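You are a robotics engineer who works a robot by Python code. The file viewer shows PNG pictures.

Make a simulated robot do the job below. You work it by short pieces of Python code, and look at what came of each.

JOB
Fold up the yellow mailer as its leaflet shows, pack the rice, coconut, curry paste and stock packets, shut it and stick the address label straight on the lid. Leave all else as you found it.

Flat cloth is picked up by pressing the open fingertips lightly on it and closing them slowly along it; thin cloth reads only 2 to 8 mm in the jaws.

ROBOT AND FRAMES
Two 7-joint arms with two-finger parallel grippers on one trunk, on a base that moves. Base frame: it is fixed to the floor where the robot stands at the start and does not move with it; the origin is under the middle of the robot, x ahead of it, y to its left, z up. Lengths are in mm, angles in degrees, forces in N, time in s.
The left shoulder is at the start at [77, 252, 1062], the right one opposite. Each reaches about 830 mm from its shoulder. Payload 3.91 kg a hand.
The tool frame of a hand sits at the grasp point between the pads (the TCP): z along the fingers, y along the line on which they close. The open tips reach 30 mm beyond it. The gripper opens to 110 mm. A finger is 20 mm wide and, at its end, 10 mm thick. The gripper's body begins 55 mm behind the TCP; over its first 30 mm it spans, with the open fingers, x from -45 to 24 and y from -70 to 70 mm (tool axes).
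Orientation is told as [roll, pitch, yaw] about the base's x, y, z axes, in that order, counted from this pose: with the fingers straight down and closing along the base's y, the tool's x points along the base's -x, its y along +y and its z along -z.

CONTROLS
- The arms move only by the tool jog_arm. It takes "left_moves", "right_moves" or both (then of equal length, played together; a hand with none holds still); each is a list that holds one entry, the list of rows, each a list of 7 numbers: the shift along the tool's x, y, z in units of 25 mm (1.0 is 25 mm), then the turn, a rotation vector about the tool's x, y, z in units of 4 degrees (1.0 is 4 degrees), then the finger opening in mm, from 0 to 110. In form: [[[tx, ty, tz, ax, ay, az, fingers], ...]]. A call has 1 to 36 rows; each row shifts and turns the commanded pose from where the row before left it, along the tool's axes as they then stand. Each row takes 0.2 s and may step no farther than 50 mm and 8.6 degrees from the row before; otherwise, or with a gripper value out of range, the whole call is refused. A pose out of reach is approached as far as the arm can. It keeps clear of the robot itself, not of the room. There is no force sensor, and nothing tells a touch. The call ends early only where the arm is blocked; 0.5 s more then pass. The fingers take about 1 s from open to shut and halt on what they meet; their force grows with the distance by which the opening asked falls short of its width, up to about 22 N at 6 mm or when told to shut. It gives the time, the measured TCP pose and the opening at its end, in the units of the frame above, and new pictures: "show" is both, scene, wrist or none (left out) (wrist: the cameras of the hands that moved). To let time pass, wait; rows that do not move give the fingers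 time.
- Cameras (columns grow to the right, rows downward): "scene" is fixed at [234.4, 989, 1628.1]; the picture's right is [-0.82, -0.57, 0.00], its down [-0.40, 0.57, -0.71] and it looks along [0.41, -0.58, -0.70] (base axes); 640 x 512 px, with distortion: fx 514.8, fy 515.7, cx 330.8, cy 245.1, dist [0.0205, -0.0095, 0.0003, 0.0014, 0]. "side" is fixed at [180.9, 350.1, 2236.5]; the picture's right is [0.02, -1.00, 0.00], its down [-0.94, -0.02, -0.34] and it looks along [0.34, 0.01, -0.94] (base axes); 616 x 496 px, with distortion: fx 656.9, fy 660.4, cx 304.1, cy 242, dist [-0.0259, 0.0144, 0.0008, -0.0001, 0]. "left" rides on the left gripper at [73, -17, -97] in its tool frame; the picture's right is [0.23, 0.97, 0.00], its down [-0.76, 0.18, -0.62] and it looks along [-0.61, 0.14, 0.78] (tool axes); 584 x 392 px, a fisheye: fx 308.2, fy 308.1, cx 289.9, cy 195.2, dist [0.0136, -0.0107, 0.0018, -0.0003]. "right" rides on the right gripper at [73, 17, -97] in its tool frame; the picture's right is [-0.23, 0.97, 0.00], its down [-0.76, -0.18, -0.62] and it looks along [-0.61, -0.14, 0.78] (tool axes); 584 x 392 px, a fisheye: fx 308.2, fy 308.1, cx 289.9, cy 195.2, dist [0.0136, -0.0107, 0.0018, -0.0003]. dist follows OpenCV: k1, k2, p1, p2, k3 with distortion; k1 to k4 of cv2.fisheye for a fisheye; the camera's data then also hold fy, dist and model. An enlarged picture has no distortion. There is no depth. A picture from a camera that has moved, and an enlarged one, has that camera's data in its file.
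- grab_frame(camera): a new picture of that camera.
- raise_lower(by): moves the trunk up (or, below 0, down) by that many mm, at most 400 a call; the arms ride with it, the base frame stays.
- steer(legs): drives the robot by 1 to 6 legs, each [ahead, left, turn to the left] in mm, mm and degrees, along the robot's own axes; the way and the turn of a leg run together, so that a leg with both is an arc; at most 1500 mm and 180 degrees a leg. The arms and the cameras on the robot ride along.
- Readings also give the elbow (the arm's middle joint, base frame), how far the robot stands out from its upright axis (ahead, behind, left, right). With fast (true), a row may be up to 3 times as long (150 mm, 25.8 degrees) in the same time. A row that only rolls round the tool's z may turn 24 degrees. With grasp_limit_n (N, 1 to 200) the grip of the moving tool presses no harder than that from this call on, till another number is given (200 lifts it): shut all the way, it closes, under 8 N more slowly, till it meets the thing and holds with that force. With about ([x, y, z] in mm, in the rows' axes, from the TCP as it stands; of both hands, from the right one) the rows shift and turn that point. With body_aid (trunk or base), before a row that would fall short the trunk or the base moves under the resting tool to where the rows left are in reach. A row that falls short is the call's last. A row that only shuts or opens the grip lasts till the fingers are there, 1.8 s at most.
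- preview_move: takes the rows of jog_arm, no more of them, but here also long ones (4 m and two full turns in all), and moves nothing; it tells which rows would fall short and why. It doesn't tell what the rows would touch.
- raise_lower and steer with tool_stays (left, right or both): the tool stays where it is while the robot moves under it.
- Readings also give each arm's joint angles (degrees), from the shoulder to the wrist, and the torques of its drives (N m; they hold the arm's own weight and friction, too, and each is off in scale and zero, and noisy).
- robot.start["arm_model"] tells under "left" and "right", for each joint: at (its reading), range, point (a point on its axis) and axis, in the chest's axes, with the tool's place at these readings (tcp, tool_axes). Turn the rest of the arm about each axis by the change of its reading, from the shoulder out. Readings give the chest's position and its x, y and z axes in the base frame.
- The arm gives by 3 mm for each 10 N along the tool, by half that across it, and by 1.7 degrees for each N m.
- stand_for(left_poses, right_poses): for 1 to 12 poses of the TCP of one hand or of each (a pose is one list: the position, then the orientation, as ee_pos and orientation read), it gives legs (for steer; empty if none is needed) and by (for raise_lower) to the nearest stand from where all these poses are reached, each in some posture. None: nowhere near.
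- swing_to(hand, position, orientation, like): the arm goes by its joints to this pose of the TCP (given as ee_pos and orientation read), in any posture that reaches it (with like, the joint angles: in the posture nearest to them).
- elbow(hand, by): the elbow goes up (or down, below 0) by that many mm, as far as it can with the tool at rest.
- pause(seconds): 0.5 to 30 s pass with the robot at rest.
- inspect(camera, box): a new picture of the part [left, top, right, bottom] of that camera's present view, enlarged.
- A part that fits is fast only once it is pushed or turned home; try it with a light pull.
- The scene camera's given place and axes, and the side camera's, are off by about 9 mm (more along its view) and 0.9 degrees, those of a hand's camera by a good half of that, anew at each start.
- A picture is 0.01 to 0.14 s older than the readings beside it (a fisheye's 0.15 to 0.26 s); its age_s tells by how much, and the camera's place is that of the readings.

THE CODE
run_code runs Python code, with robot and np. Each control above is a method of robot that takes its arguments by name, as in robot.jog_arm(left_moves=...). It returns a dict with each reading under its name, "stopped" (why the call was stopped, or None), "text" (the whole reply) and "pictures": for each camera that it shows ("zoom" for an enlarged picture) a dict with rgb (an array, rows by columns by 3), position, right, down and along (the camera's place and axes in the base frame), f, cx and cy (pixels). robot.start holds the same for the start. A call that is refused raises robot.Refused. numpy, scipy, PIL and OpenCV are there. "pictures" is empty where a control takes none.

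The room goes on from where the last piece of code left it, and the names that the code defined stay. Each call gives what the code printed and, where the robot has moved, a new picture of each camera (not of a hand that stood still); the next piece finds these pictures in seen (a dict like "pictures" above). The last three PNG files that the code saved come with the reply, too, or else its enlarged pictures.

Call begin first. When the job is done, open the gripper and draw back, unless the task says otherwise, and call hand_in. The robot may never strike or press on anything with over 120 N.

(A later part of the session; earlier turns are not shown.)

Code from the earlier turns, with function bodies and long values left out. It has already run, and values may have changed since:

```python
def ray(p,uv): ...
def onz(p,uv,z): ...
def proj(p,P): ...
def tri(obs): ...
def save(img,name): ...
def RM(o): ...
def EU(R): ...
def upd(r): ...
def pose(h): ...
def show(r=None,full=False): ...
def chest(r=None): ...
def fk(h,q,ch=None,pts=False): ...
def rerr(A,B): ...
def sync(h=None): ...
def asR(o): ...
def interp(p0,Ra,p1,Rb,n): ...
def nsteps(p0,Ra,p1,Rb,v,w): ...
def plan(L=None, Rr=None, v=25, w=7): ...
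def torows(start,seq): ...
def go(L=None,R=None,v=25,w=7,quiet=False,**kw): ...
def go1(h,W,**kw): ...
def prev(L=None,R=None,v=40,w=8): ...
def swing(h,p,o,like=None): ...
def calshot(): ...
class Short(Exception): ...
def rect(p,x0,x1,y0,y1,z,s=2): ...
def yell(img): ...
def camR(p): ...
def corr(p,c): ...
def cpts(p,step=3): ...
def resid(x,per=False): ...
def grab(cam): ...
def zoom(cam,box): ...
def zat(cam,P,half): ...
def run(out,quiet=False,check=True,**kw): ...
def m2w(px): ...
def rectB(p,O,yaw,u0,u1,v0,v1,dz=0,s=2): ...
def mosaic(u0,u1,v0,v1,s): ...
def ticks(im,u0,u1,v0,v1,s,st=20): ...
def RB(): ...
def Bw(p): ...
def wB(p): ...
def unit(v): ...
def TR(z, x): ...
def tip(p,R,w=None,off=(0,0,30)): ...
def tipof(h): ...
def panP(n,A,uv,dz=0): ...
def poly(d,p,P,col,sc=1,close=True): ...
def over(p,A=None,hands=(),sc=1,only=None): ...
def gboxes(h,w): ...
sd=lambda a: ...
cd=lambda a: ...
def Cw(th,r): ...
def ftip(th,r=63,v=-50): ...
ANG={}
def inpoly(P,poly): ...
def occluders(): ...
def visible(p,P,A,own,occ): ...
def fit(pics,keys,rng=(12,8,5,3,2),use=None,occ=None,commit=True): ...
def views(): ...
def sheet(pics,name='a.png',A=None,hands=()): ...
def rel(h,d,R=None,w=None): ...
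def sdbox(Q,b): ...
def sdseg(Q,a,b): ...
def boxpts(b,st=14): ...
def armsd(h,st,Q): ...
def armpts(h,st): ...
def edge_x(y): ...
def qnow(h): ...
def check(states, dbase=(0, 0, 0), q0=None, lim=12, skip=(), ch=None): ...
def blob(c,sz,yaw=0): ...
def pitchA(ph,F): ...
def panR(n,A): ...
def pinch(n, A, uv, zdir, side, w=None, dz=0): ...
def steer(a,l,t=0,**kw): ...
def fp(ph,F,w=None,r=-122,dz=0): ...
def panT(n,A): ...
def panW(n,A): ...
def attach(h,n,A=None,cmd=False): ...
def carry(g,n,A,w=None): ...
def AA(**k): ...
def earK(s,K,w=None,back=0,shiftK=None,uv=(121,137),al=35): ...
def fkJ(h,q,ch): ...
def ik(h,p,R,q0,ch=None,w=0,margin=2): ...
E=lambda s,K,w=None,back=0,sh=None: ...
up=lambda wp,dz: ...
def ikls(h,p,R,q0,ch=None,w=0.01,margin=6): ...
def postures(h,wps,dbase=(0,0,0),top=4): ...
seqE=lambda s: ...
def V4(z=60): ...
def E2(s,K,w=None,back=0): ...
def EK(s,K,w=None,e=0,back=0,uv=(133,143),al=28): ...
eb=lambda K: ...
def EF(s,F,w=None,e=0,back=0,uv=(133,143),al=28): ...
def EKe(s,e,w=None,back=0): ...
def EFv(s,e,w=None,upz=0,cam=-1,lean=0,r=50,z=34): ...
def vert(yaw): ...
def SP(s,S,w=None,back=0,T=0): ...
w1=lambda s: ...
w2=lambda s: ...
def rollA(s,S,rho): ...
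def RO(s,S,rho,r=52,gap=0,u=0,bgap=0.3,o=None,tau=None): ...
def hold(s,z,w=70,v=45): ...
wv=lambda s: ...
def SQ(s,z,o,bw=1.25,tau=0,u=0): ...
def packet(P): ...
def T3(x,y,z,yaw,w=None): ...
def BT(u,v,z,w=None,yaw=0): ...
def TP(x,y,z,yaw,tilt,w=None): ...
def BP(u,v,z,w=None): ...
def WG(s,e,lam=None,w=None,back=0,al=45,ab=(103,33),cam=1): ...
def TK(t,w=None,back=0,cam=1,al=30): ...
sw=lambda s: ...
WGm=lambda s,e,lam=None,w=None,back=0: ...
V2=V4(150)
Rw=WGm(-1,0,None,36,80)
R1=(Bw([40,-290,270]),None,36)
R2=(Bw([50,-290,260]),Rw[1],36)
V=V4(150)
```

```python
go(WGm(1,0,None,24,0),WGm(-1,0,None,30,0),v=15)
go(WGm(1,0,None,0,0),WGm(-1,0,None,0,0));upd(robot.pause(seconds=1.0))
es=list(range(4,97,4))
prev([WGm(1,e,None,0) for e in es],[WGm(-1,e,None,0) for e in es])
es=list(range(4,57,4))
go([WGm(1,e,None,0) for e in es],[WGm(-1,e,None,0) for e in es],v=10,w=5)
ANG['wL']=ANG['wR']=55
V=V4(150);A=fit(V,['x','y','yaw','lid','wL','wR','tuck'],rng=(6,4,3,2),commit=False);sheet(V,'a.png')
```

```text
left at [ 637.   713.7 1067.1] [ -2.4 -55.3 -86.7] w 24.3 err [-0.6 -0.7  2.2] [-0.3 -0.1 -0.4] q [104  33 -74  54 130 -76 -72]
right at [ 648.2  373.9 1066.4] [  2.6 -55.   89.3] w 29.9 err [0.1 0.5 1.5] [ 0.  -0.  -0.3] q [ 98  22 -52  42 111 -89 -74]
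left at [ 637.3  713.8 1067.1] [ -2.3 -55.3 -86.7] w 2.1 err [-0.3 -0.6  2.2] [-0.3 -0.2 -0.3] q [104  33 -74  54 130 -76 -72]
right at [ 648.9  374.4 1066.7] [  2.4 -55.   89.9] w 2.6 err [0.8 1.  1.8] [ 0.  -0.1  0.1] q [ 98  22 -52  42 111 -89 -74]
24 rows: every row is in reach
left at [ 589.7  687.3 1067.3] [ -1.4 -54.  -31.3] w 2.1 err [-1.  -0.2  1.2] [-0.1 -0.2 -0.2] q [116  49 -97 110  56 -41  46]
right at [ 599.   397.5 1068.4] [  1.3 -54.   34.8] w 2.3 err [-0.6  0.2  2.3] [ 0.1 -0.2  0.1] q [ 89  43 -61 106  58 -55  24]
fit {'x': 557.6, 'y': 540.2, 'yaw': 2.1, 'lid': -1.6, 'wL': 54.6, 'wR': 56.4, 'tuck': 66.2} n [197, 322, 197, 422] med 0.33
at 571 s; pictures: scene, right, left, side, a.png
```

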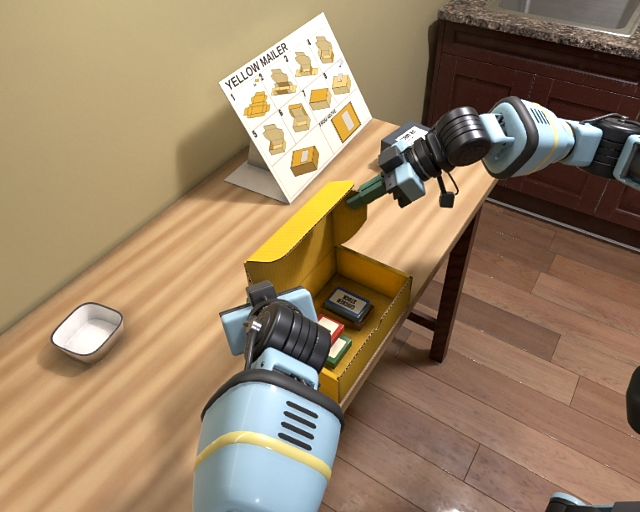

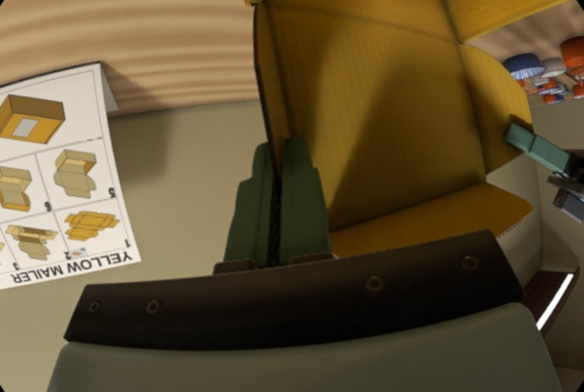

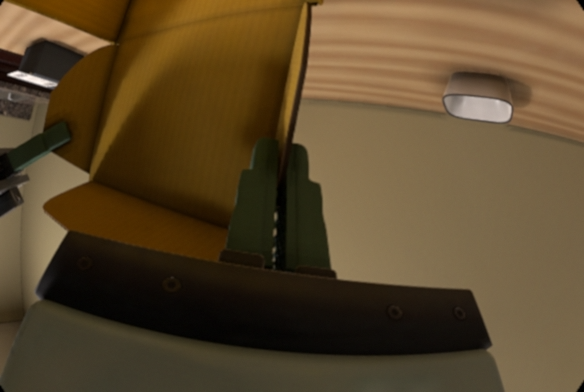

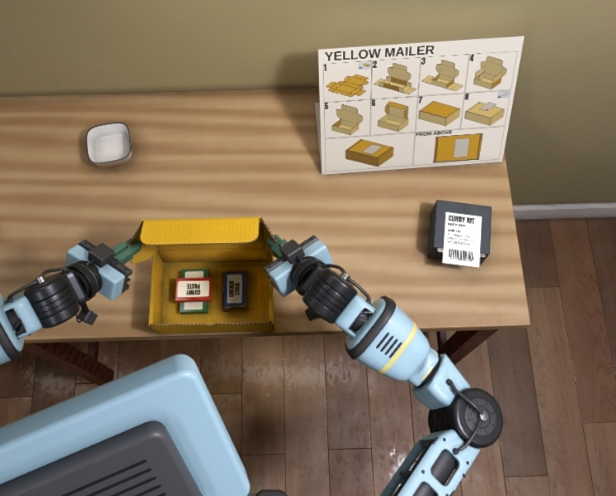

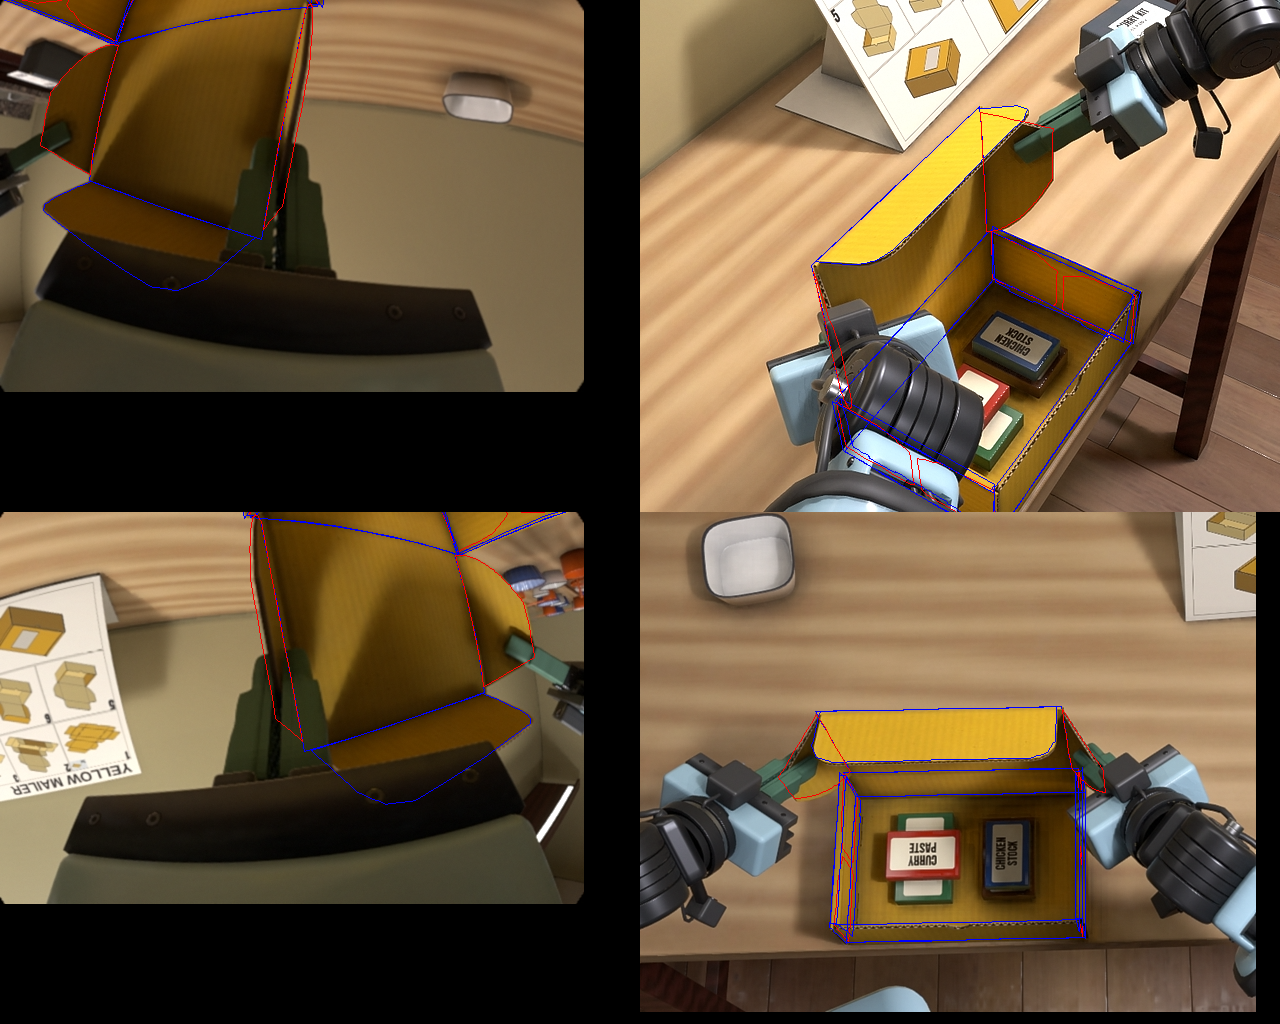

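```python
es=list(range(60,95,4))+[95]
go([WGm(1,e,None,0) for e in es],[WGm(-1,e,None,0) for e in es],v=10,w=5)
ANG['wL']=ANG['wR']=94
V=V4(150);A=fit(V,['x','y','yaw','lid','wL','wR','tuck'],rng=(6,4,3,2),commit=False);sheet(V,'a.png')
ls=list(range(3,46,3))
prev([WGm(1,94,l,0) for l in ls],[WGm(-1,94,l,0) for l in ls])
```

```text
left at [ 580.9  650.2 1067.9] [  0.3 -53.9   6.4] w 2.1 err [-1.3  0.2  1.5] [ 0.1 -0.4 -0.1] q [114  30 -94 110  37 -86  91]
right at [ 589.5  434.8 1067.1] [ -0.2 -53.9  -2.9] w 2.3 err [0.6 0.6 0.7] [-0.  -0.4  0.2] q [ 90  26 -66 108  23 -92  68]
fit {'x': 559.4, 'y': 540.4, 'yaw': 2.1, 'lid': -1.2, 'wL': 93.2, 'wR': 95.6, 'tuck': 66.1} n [38, 174, 48, 183] med 0.26
15 rows: every row is in reach
at 574 s; pictures: scene, right, left, side, a.png
```

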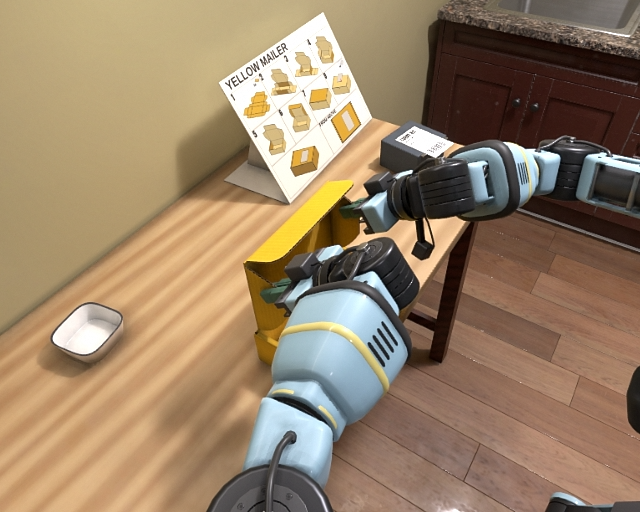

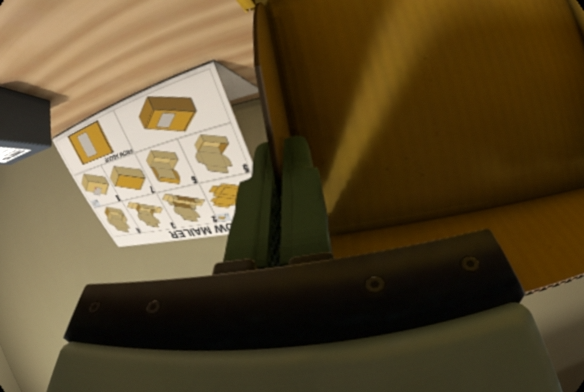

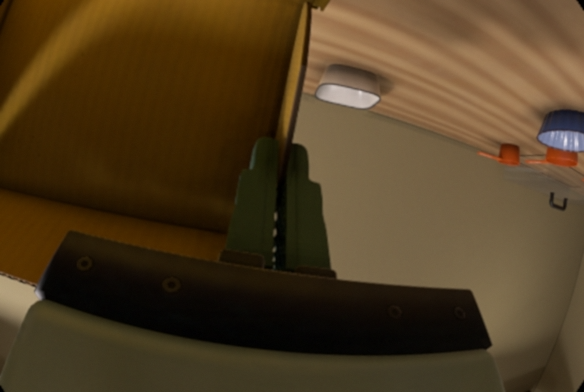

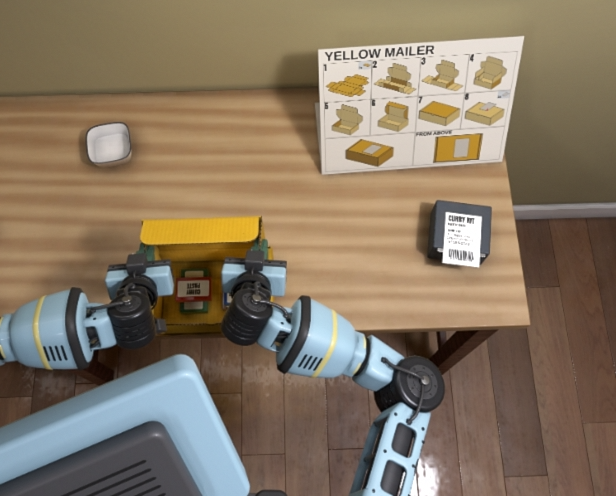

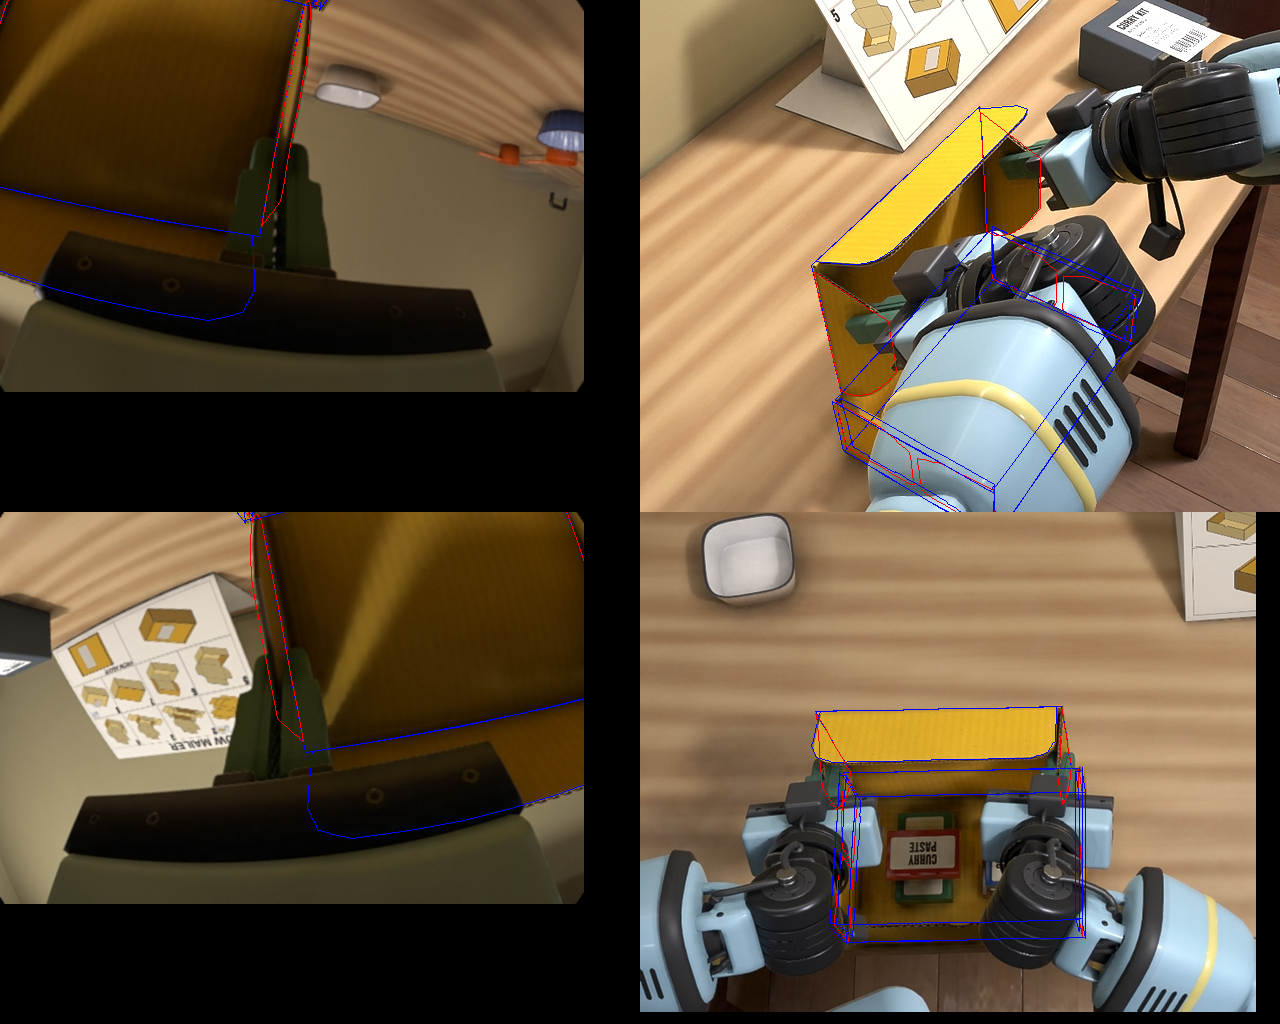

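```python
ls=list(range(0,22,3))
go([WGm(1,95,l,0) for l in ls],[WGm(-1,94,l,0) for l in ls],v=8,w=3)
ANG['lid']=21
V=V4(100);A=fit(V,['x','y','yaw','lid','wL','wR','tuck'],rng=(6,4,3,2),commit=False);sheet(V,'a.png',A=False)
check([('l%d'%l,AA(lid=l),WGm(1,95,l,3),WGm(-1,94,l,3)) for l in (21,30,36,42,46)],skip=(('l','wL'),('r','wR')))
```

```text
left at [ 540.   647.2 1040. ] [ -6.6 -75.6  12.8] w 2.1 err [-0.6 -1.6  2.8] [ 0.1 -0.2 -0. ] q [ 107   30 -105  121    4  -96  106]
right at [ 546.9  432.7 1037.6] [  5.4 -75.7  -7.3] w 2.3 err [-0.3  0.8  0.4] [-0.1 -0.3 -0.1] q [ 81  31 -76 120  -9 -88  80]
fit {'x': 561.7, 'y': 540.7, 'yaw': 1.8, 'lid': 21.3, 'wL': 93.1, 'wR': 93.0, 'tuck': 66.7} n [61, 254, 60, 235] med 0.3
l21 l[106, 30, -104, 121, 4, -96, 105] r[81, 31, -76, 120, -9, -88, 80]
l30 l[101, 29, -107, 121, -12, -100, 107] r[76, 32, -80, 121, -24, -86, 85]
l36 l[95, 29, -107, 119, -23, -101, 107] r[72, 32, -82, 119, -35, -84, 88]
l42 l[89, 29, -106, 116, -34, -102, 106] r[69, 32, -83, 116, -45, -83, 93]
l46 l[84, 29, -104, 114, -42, -101, 106] r[67, 31, -84, 114, -52, -82, 96]
at 576 s; pictures: scene, right, left, side, a.png
```

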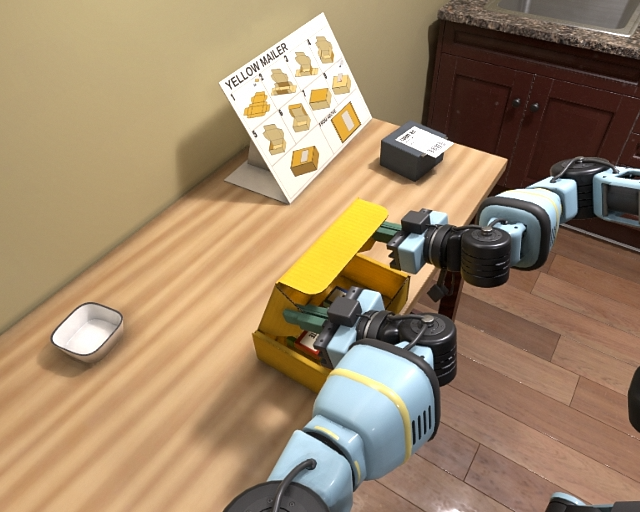

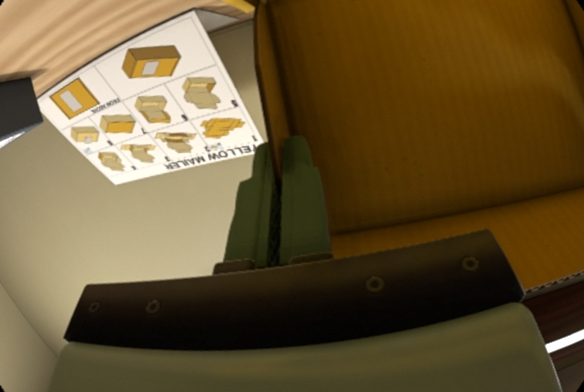

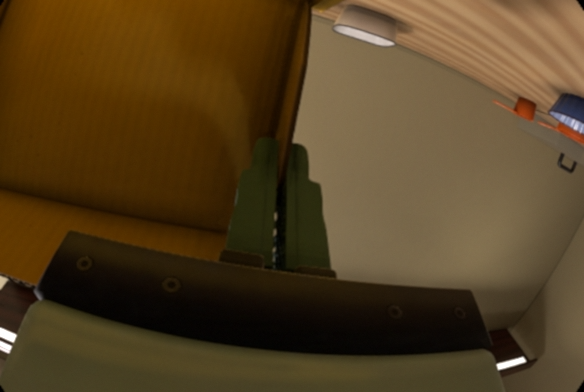

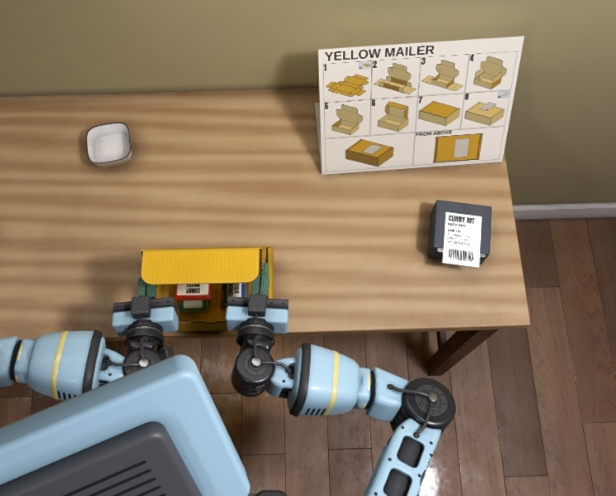

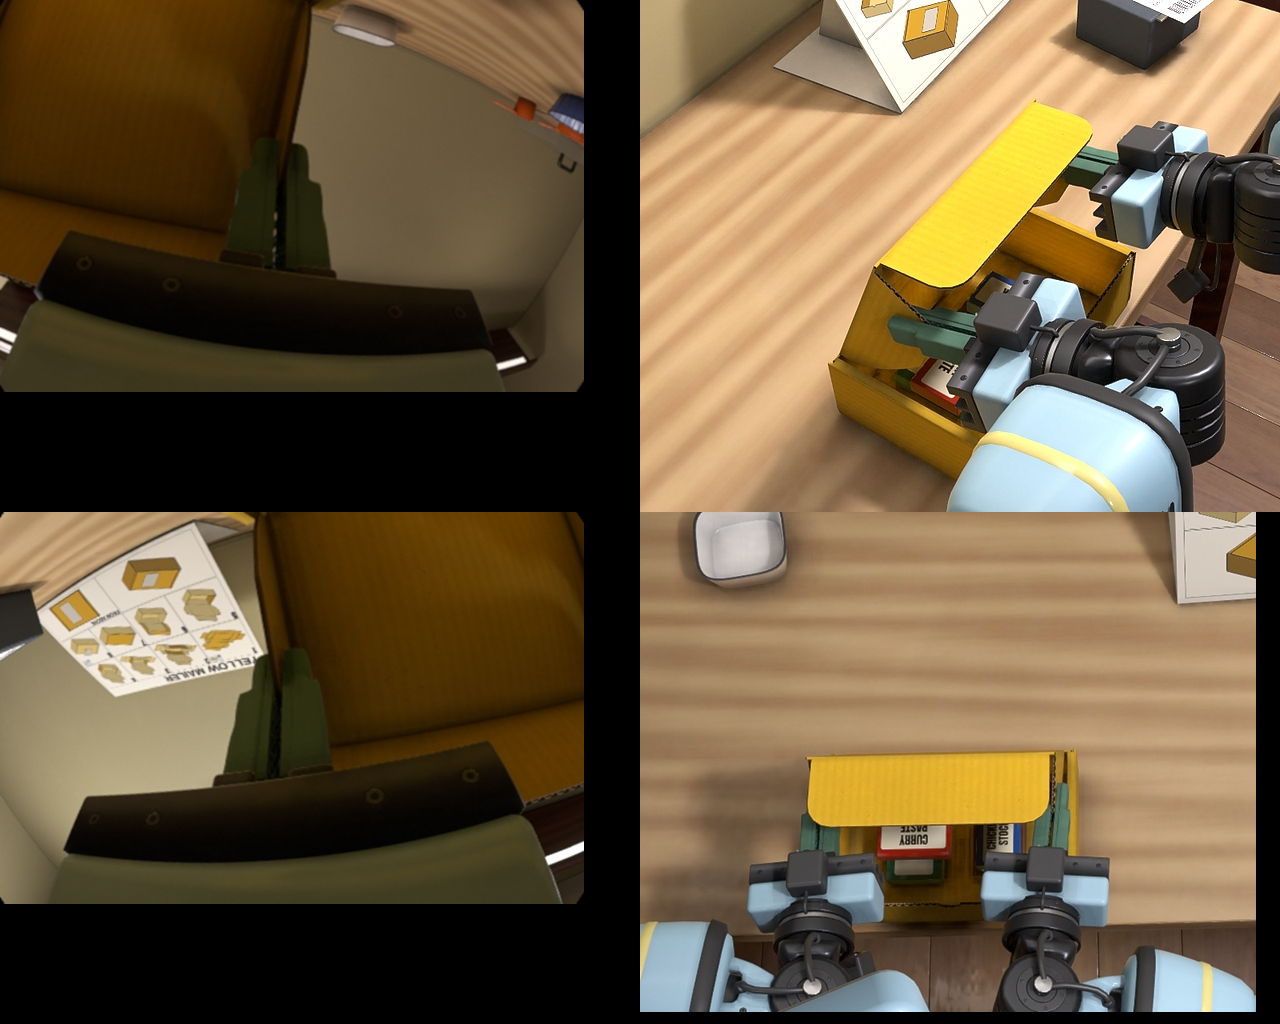

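```python
ls=list(range(24,46,3))
go([WGm(1,95,l,0) for l in ls],[WGm(-1,94,l,0) for l in ls],v=8,w=3)
ANG['lid']=45
V=V4(100);A=fit(V,['x','y','yaw','lid','wL','wR','tuck'],rng=(6,4,3,2),commit=False);sheet(V,'a.png',A=False)
```

```text
left at [510.9 646.7 993.4] [-159.   -79.8  164.7] w 2.1 err [-0.4 -1.2  3.2] [-0.1 -0.2  0.1] q [  98   24 -118  115  -30 -108  115]
right at [516.9 432.7 991.7] [ 162.7  -79.9 -164.4] w 2.3 err [-1.   1.7  1.5] [ 0.2 -0.2 -0.4] q [ 72  32 -89 115 -48 -86  97]
fit {'x': 561.3, 'y': 541.0, 'yaw': 1.7, 'lid': 45.3, 'wL': 93.4, 'wR': 93.7, 'tuck': 64.1} n [55, 284, 48, 327] med 0.28
at 578 s; pictures: scene, right, left, side, a.png
```

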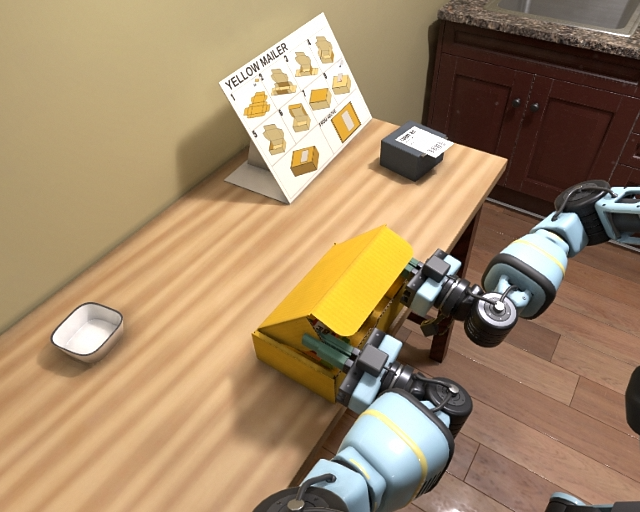

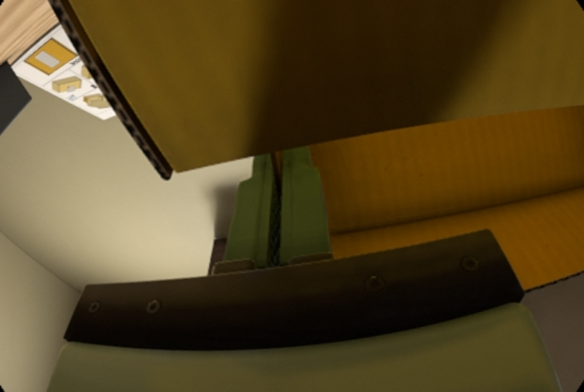

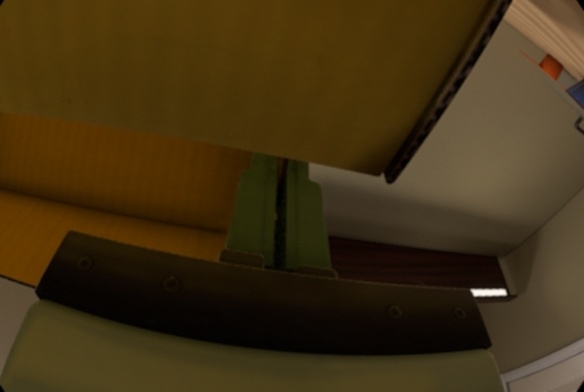

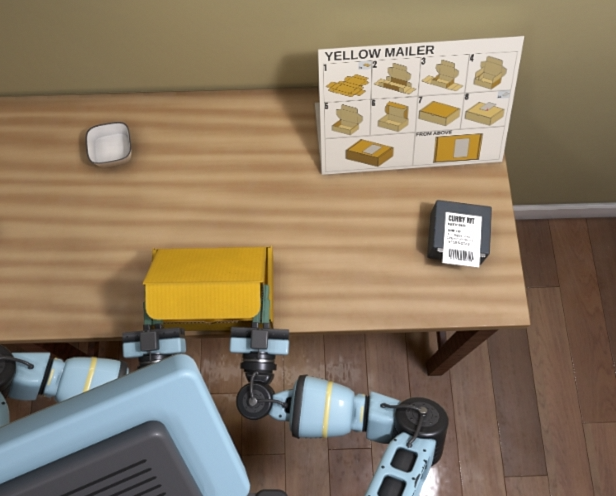

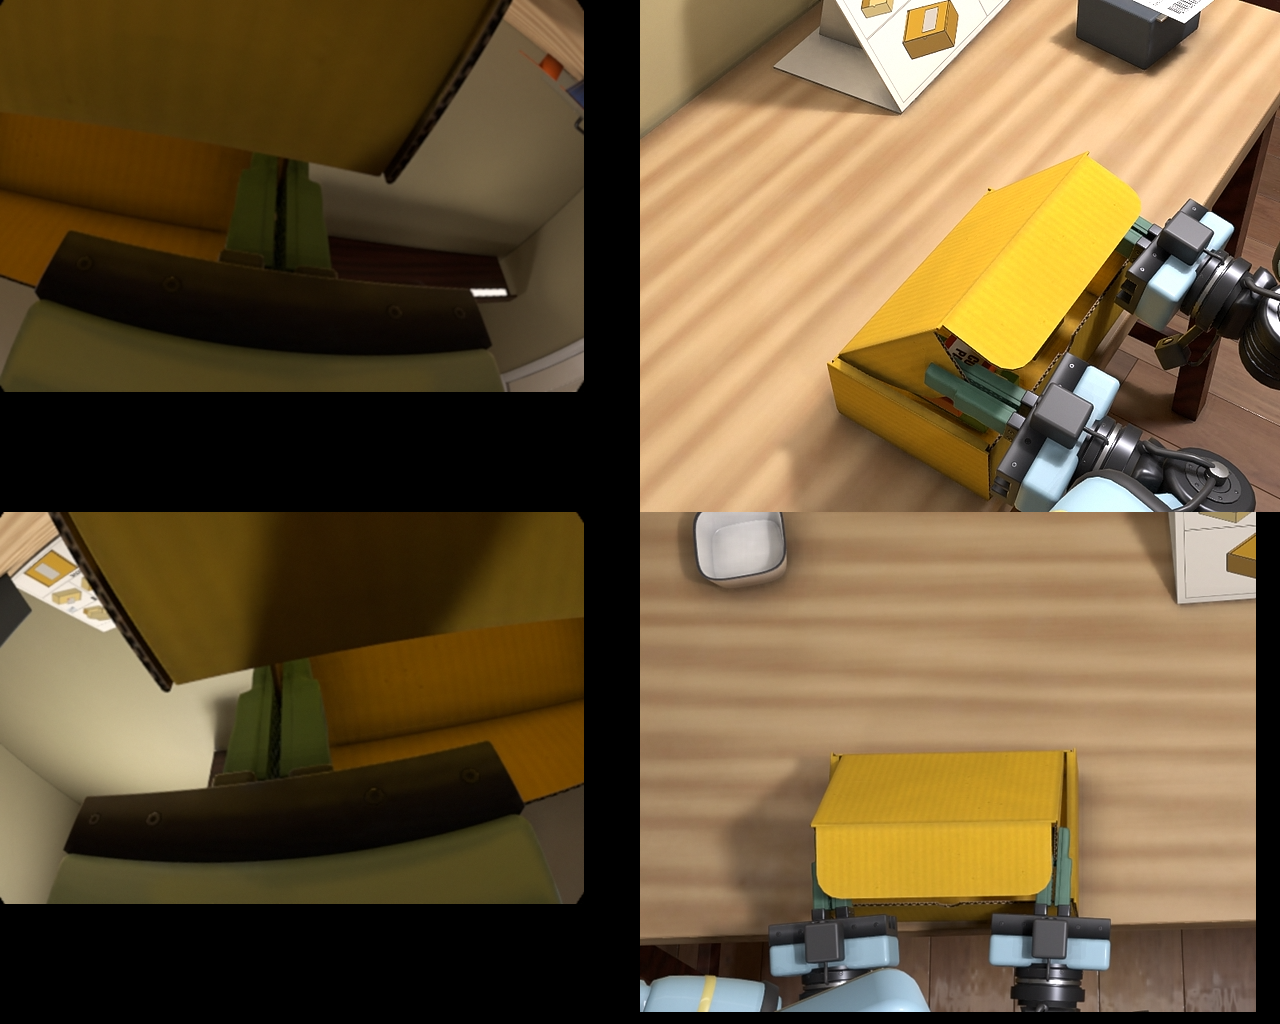

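```python
go(WGm(1,90,45,0),WGm(-1,90,45,0),v=5,w=2)
go(WGm(1,90,45,18),WGm(-1,90,45,18));upd(robot.pause(seconds=1.5))
ANG['wL']=ANG['wR']=88.5
V=V4(100);A=fit(V,['x','y','yaw','lid','wL','wR','tuck'],rng=(10,6,4,3,2),commit=False);sheet(V,'a.png')
prev(WGm(1,90,45,18,70),WGm(-1,90,45,18,70))
```

```text
left at [510.8 653.4 993.9] [ 179.   -80.3 -177.5] w 2.1 err [-0.2  0.5  3.8] [ 0.2 -0.2 -0.2] q [  95   29 -116  116  -35 -102  111]
right at [517.2 429.7 990.8] [ 179.1  -80.3 -177.7] w 2.3 err [-0.7  2.7  0.7] [ 0.2 -0.2 -0.4] q [ 73  34 -90 115 -48 -82  97]
left at [508.7 651.2 992.1] [ 179.2  -80.4 -177.6] w 18.6 err [-2.3 -1.7  2. ] [ 0.1 -0.1 -0.2] q [  95   29 -116  117  -35 -102  111]
right at [517.2 431.  990.4] [ 179.2  -80.5 -177.2] w 18.3 err [-0.7  4.   0.3] [0.1 0.  0.2] q [ 73  34 -90 115 -48 -82  97]
fit {'x': 561.8, 'y': 542.9, 'yaw': 1.5, 'lid': 50.3, 'wL': 87.9, 'wR': 85.2, 'tuck': 71.0} n [41, 218, 40, 203] med 0.63
2 rows: every row is in reach
at 581 s; pictures: scene, right, left, side, a.png
```

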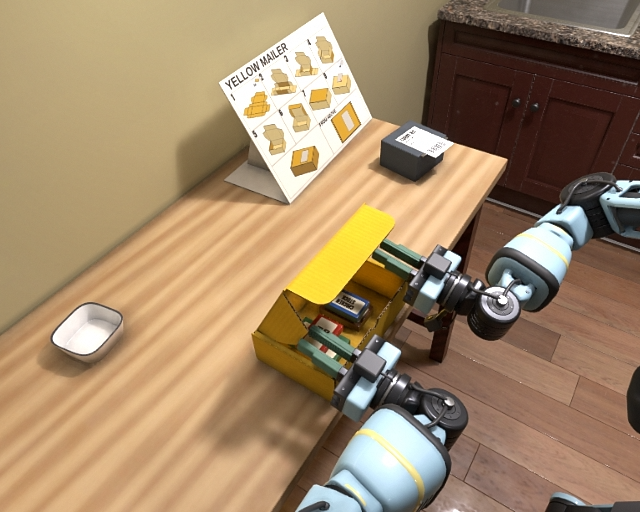

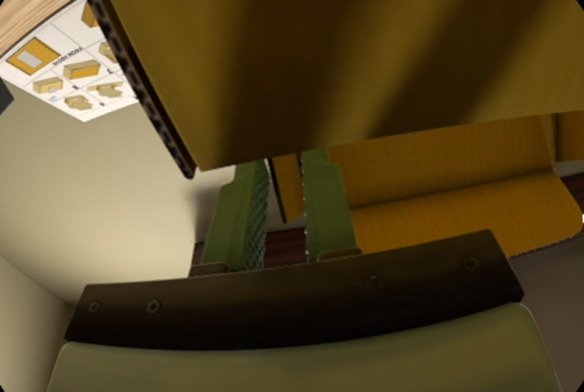

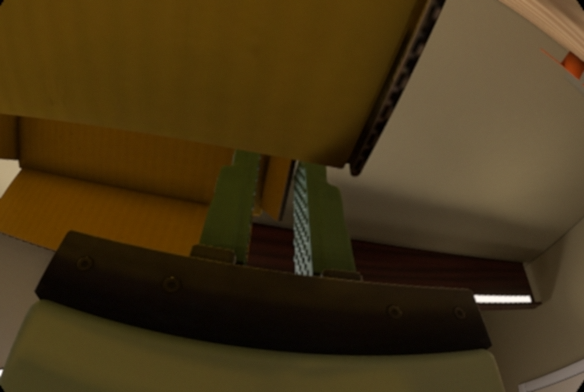

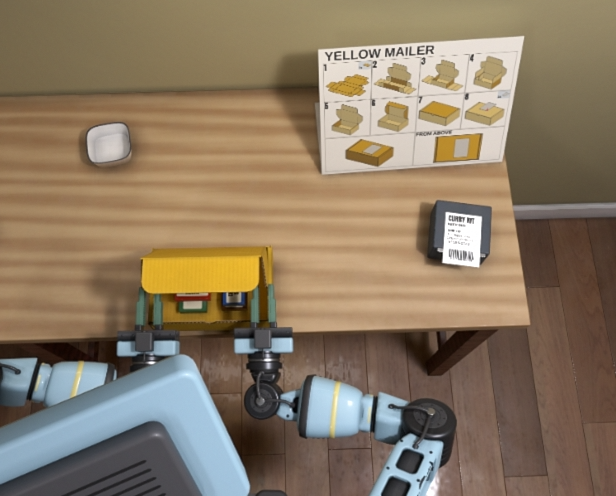

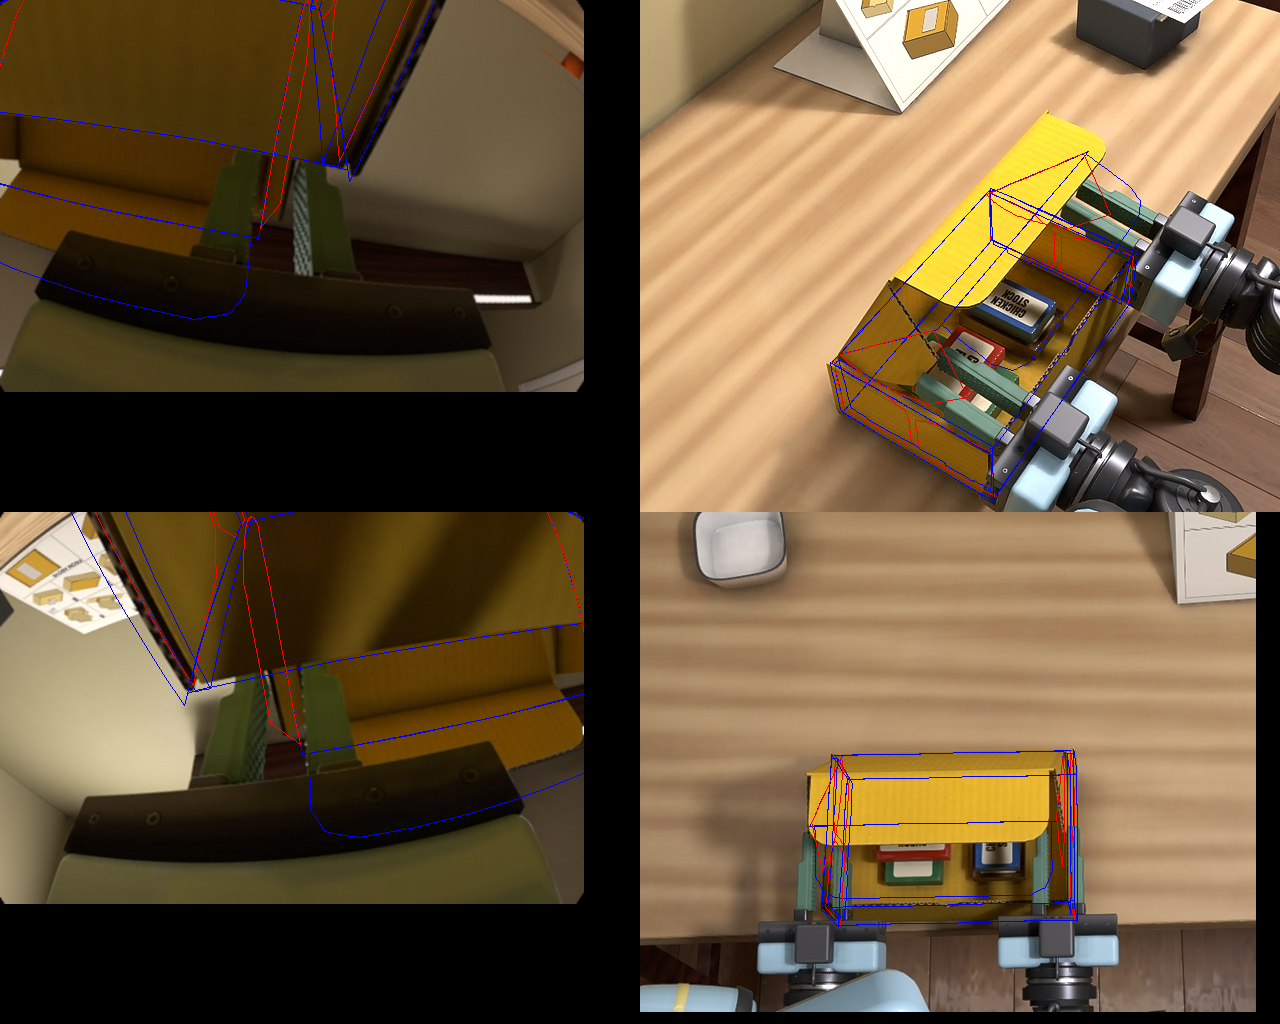

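```python
ANG.update(lid=27,wL=86,wR=86,tuck=66)
upd(robot.pause(seconds=2))
V=V4(100);A=fit(V,['x','y','yaw','lid','wL','wR','tuck'],rng=(10,6,4,3,2),commit=True)
sheet([zat('scene',Bw([45,113,90]),45),zat('side',Bw([45,-113,90]),40),V[1],V[3]],'a.png',A=False);sheet(V,'b.png')
```

```text
fit {'x': 561.6, 'y': 542.0, 'yaw': 1.6, 'lid': 27.0, 'wL': 83.3, 'wR': 87.1, 'tuck': 65.9} n [93, 278, 96, 272] med 0.54
at 583 s; pictures: scene, side, a.png, b.png
```

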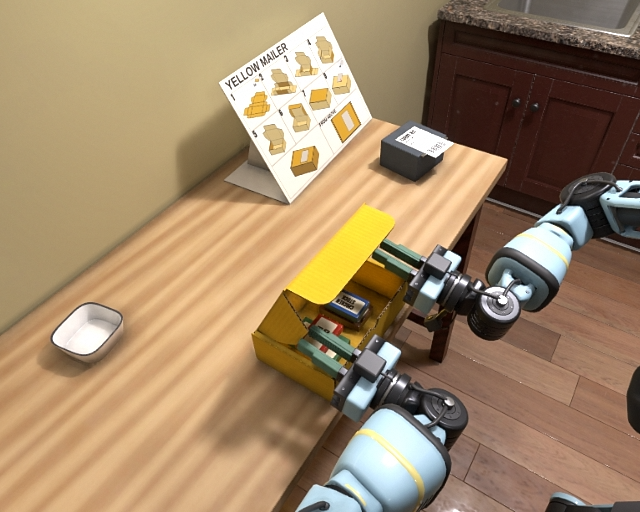

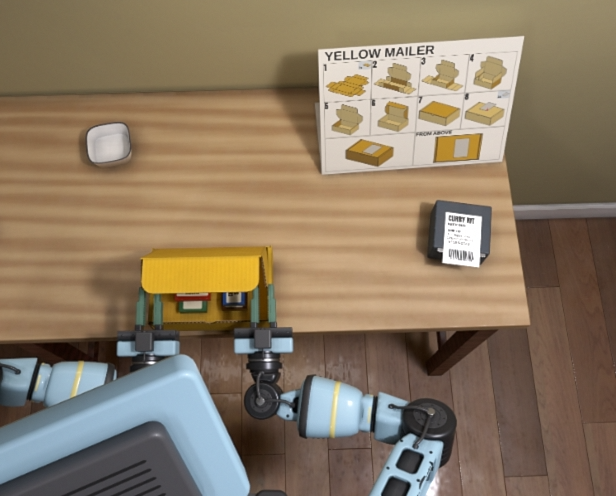

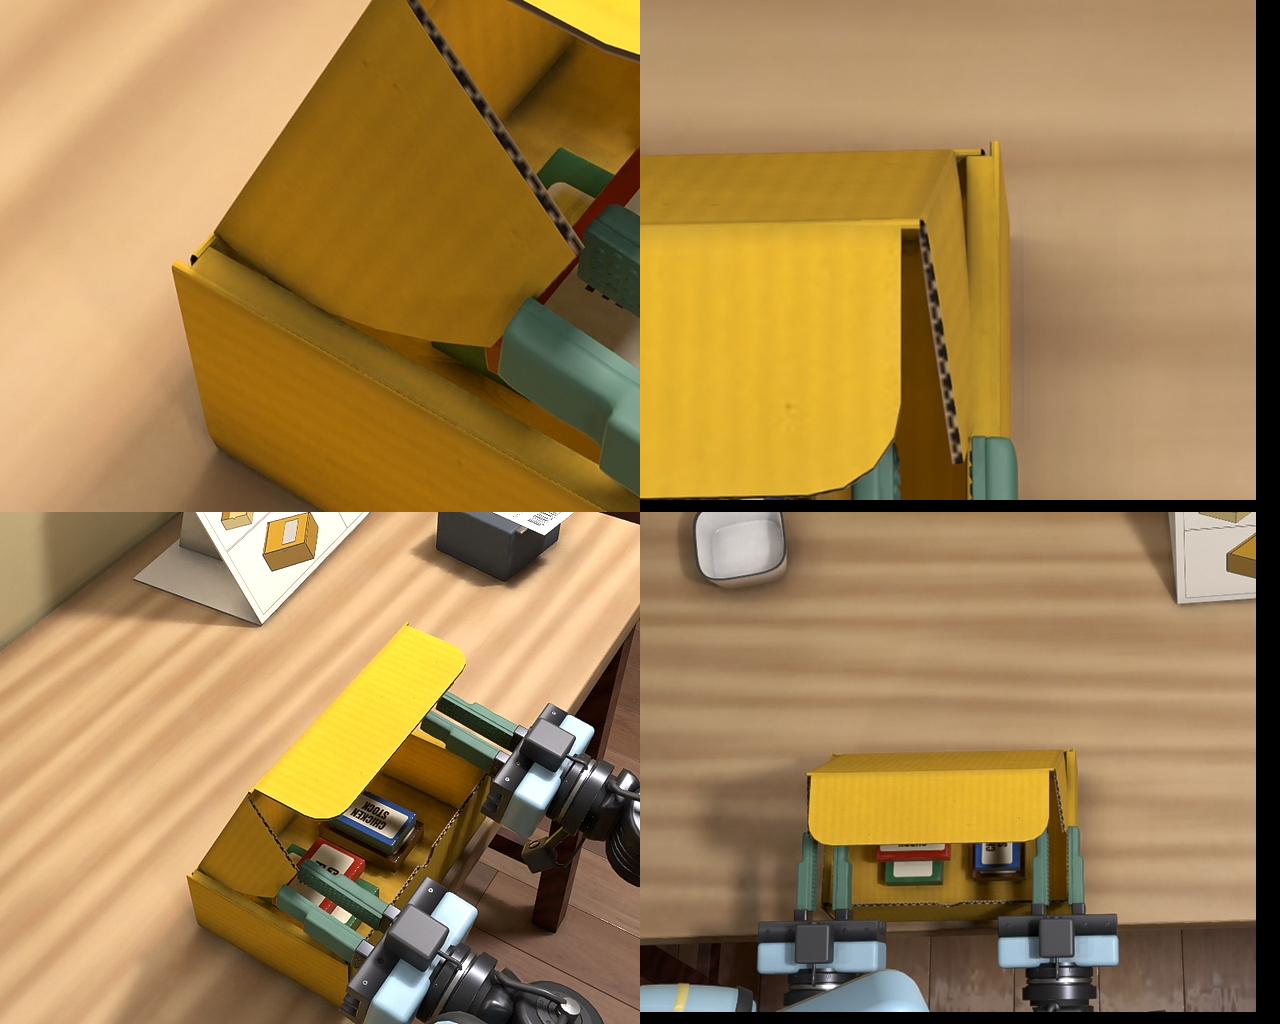

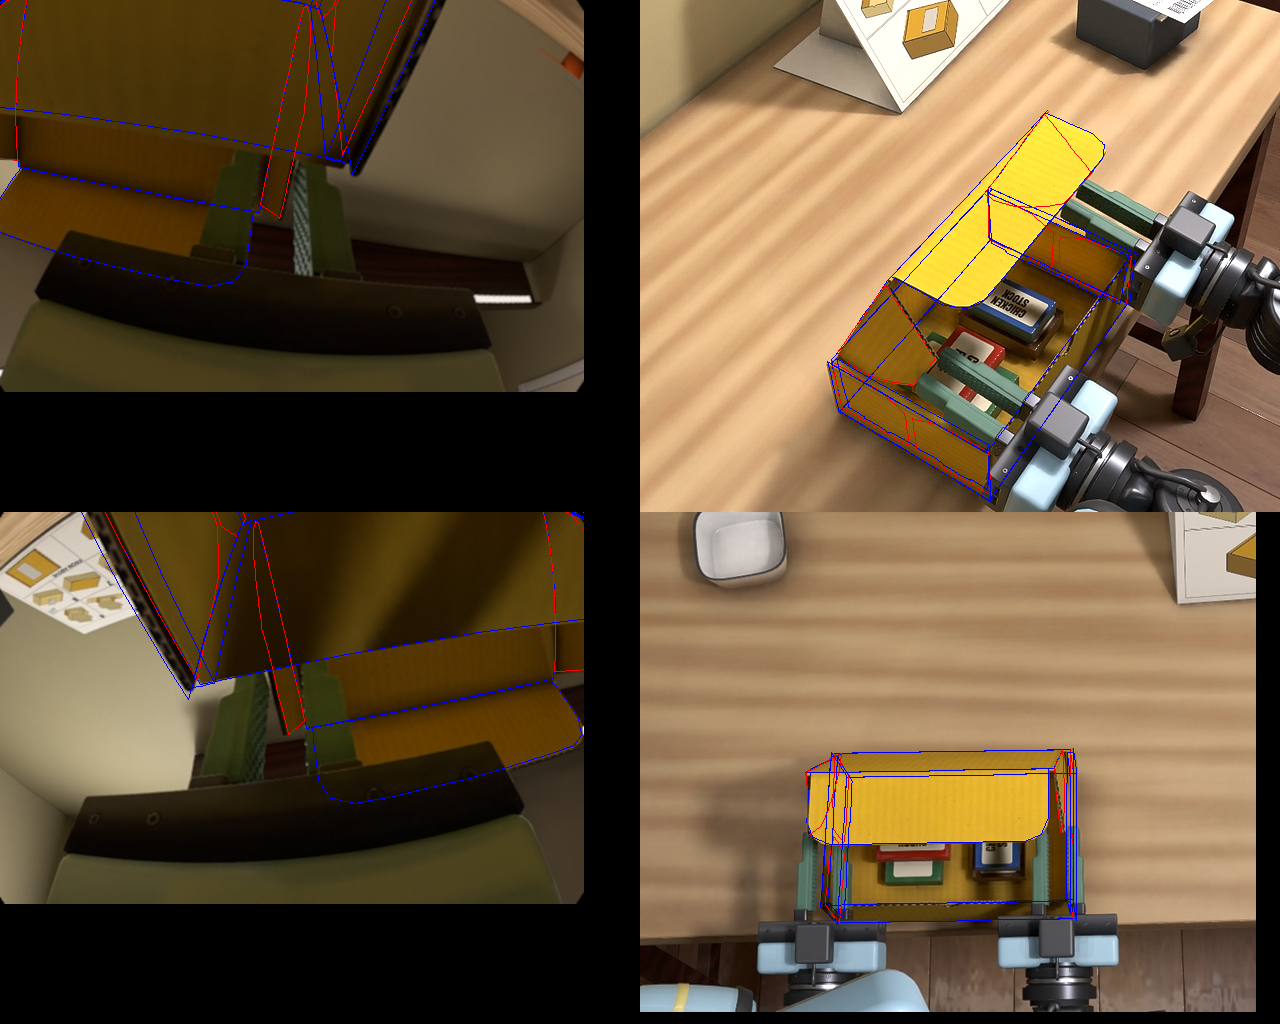

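```python
go(WGm(1,90,45,18,45),WGm(-1,90,45,18,45),v=12)
def STR(lam,t,w=48,d2=36,v=0,cam=-1,back=0,wcmd=None):
    cr=np.array([79.5-155*sd(lam),74.7+155*cd(lam)])
    c2=cr+d2*np.array([-sd(lam+t),cd(lam+t)])+1.25*np.array([cd(lam+t),sd(lam+t)])
    o=cr+1.25*np.array([cd(lam),sd(lam)]);e=np.array([sd(lam),-cd(lam)]);b=(o-c2)@e;d1=-b+np.sqrt(b*b-(o-c2)@(o-c2)+w*w)
    c1=o+d1*e;y=(c1-c2)/w;z=np.array([y[1],-y[0]]);m=(c1+c2)/2-z*back
    return tip([m[0],v,m[1]],TR([z[0],0,z[1]],[0,cam,0]),wcmd or w)
def STOP(gap=0.5,z=56,le=25,v=0,w=90):
    x=np.array([-cd(le),0,sd(le)]);return tip(np.array([80.75+gap,v,z])-10*x,TR([-sd(le),0,-cd(le)],x),w)
for db in [(110,-120,0),(90,-160,0),(130,-100,0)]:
    print(db)
    S=[('l%d t%d'%(l,t),AA(lid=l,tuck=t,wL=88,wR=88),STOP(),STR(l,t)) for l,t in [(27,68),(36,70),(45,72),(55,85),(58,110),(66,110),(74,106)]]
    check(S,db,{'left':[110,40,-85,80,100,-90,50],'right':[110,40,-85,100,100,-90,-40]},skip=(('l','K'),('r','lid'),('r','tuck')))
```

```text
left at [469.2 652.9 984. ] [ 179.   -80.4 -177.4] w 18.2 err [0.2 0.4 1.3] [ 0.2 -0.1  0.1] q [  87   31 -112  121  -43 -104  104]
right at [475.2 428.8 982.3] [ 179.2  -80.4 -177.7] w 18.5 err [ 0.   2.2 -0.4] [ 0.1 -0.1 -0.1] q [ 70  35 -93 121 -52 -87  95]
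(110, -120, 0)
l27 t68 l[107, 11, -95, 48, 106, -102, 39] r[123, -16, -90, 46, 116, -104, -27] l.fore/lid:2 l.fore/tuck:2 l.fore/wL:8 ARMS -3 fore/body
l36 t70 l[107, 11, -96, 48, 107, -102, 39] r[125, -10, -92, 66, 111, -93, -16] ARMS -1 fore/body
l45 t72 l[108, 11, -97, 48, 108, -101, 39] r[127, -7, -95, 81, 104, -86, -5] ARMS 24 fore/body
l55 t85 l[108, 11, -98, 48, 109, -101, 39] r[129, -7, -99, 94, 91, -80, 9]
l58 t110 l[108, 11, -99, 48, 110, -101, 39] r[126, -7, -100, 92, 89, -79, 8] ARMS 30 fore/body
l66 t110 l[108, 11, -99, 48, 110, -101, 39] r[126, -8, -103, 98, 80, -79, 17]
l74 t106 l[109, 11, -100, 48, 111, -100, 39] r[126, -11, -107, 104, 69, -81, 27] r.tip+/F:2
(90, -160, 0)
l27 t68 l[107, 12, -95, 40, 104, -104, 31] r[125, -15, -96, 44, 121, -97, -32] FAIL42 l.fore/lid:0 l.fore/tuck:0 ARMS -11 fore/body
l36 t70 l[107, 12, -96, 40, 105, -104, 31] r[126, -20, -97, 48, 116, -94, -24] ARMS -10 fore/bump
l45 t72 l[107, 11, -97, 40, 106, -104, 31] r[128, -16, -98, 66, 108, -85, -12] ARMS 2 fore/bump
l55 t85 l[108, 11, -98, 40, 107, -103, 31] r[129, -14, -101, 81, 95, -78, 3] ARMS 13 fore/body
l58 t110 l[108, 11, -99, 40, 108, -103, 31] r[126, -14, -102, 79, 92, -78, 2] ARMS 8 fore/body
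l66 t110 l[108, 11, -100, 40, 108, -103, 31] r[126, -15, -104, 86, 82, -77, 11] ARMS 19 fore/neck
l74 t106 l[108, 11, -100, 40, 109, -103, 31] r[125, -17, -107, 92, 70, -79, 22] r.tip+/F:2
(130, -100, 0)
l27 t68 l[107, 13, -94, 56, 107, -101, 45] r[123, -9, -89, 60, 117, -101, -20] l.fore/lid:6 l.fore/tuck:7 l.fore/wL:11 ARMS 6 fore/body
l36 t70 l[107, 13, -96, 56, 108, -100, 45] r[125, -5, -92, 76, 112, -92, -11] ARMS 9 fore/body
l45 t72 l[108, 13, -97, 56, 109, -100, 45] r[127, -3, -95, 89, 104, -85, -1]
l55 t85 l[108, 13, -98, 56, 110, -99, 45] r[129, -4, -99, 101, 91, -80, 13]
l58 t110 l[108, 13, -98, 56, 110, -99, 45] r[127, -4, -100, 100, 89, -79, 12]
l66 t110 l[109, 12, -99, 56, 111, -99, 45] r[128, -6, -103, 105, 79, -79, 21]
l74 t106 l[109, 12, -99, 56, 111, -98, 45] r[127, -9, -107, 110, 68, -82, 32] r.tip+/F:2
at 584 s; pictures: scene, right, left, side
```

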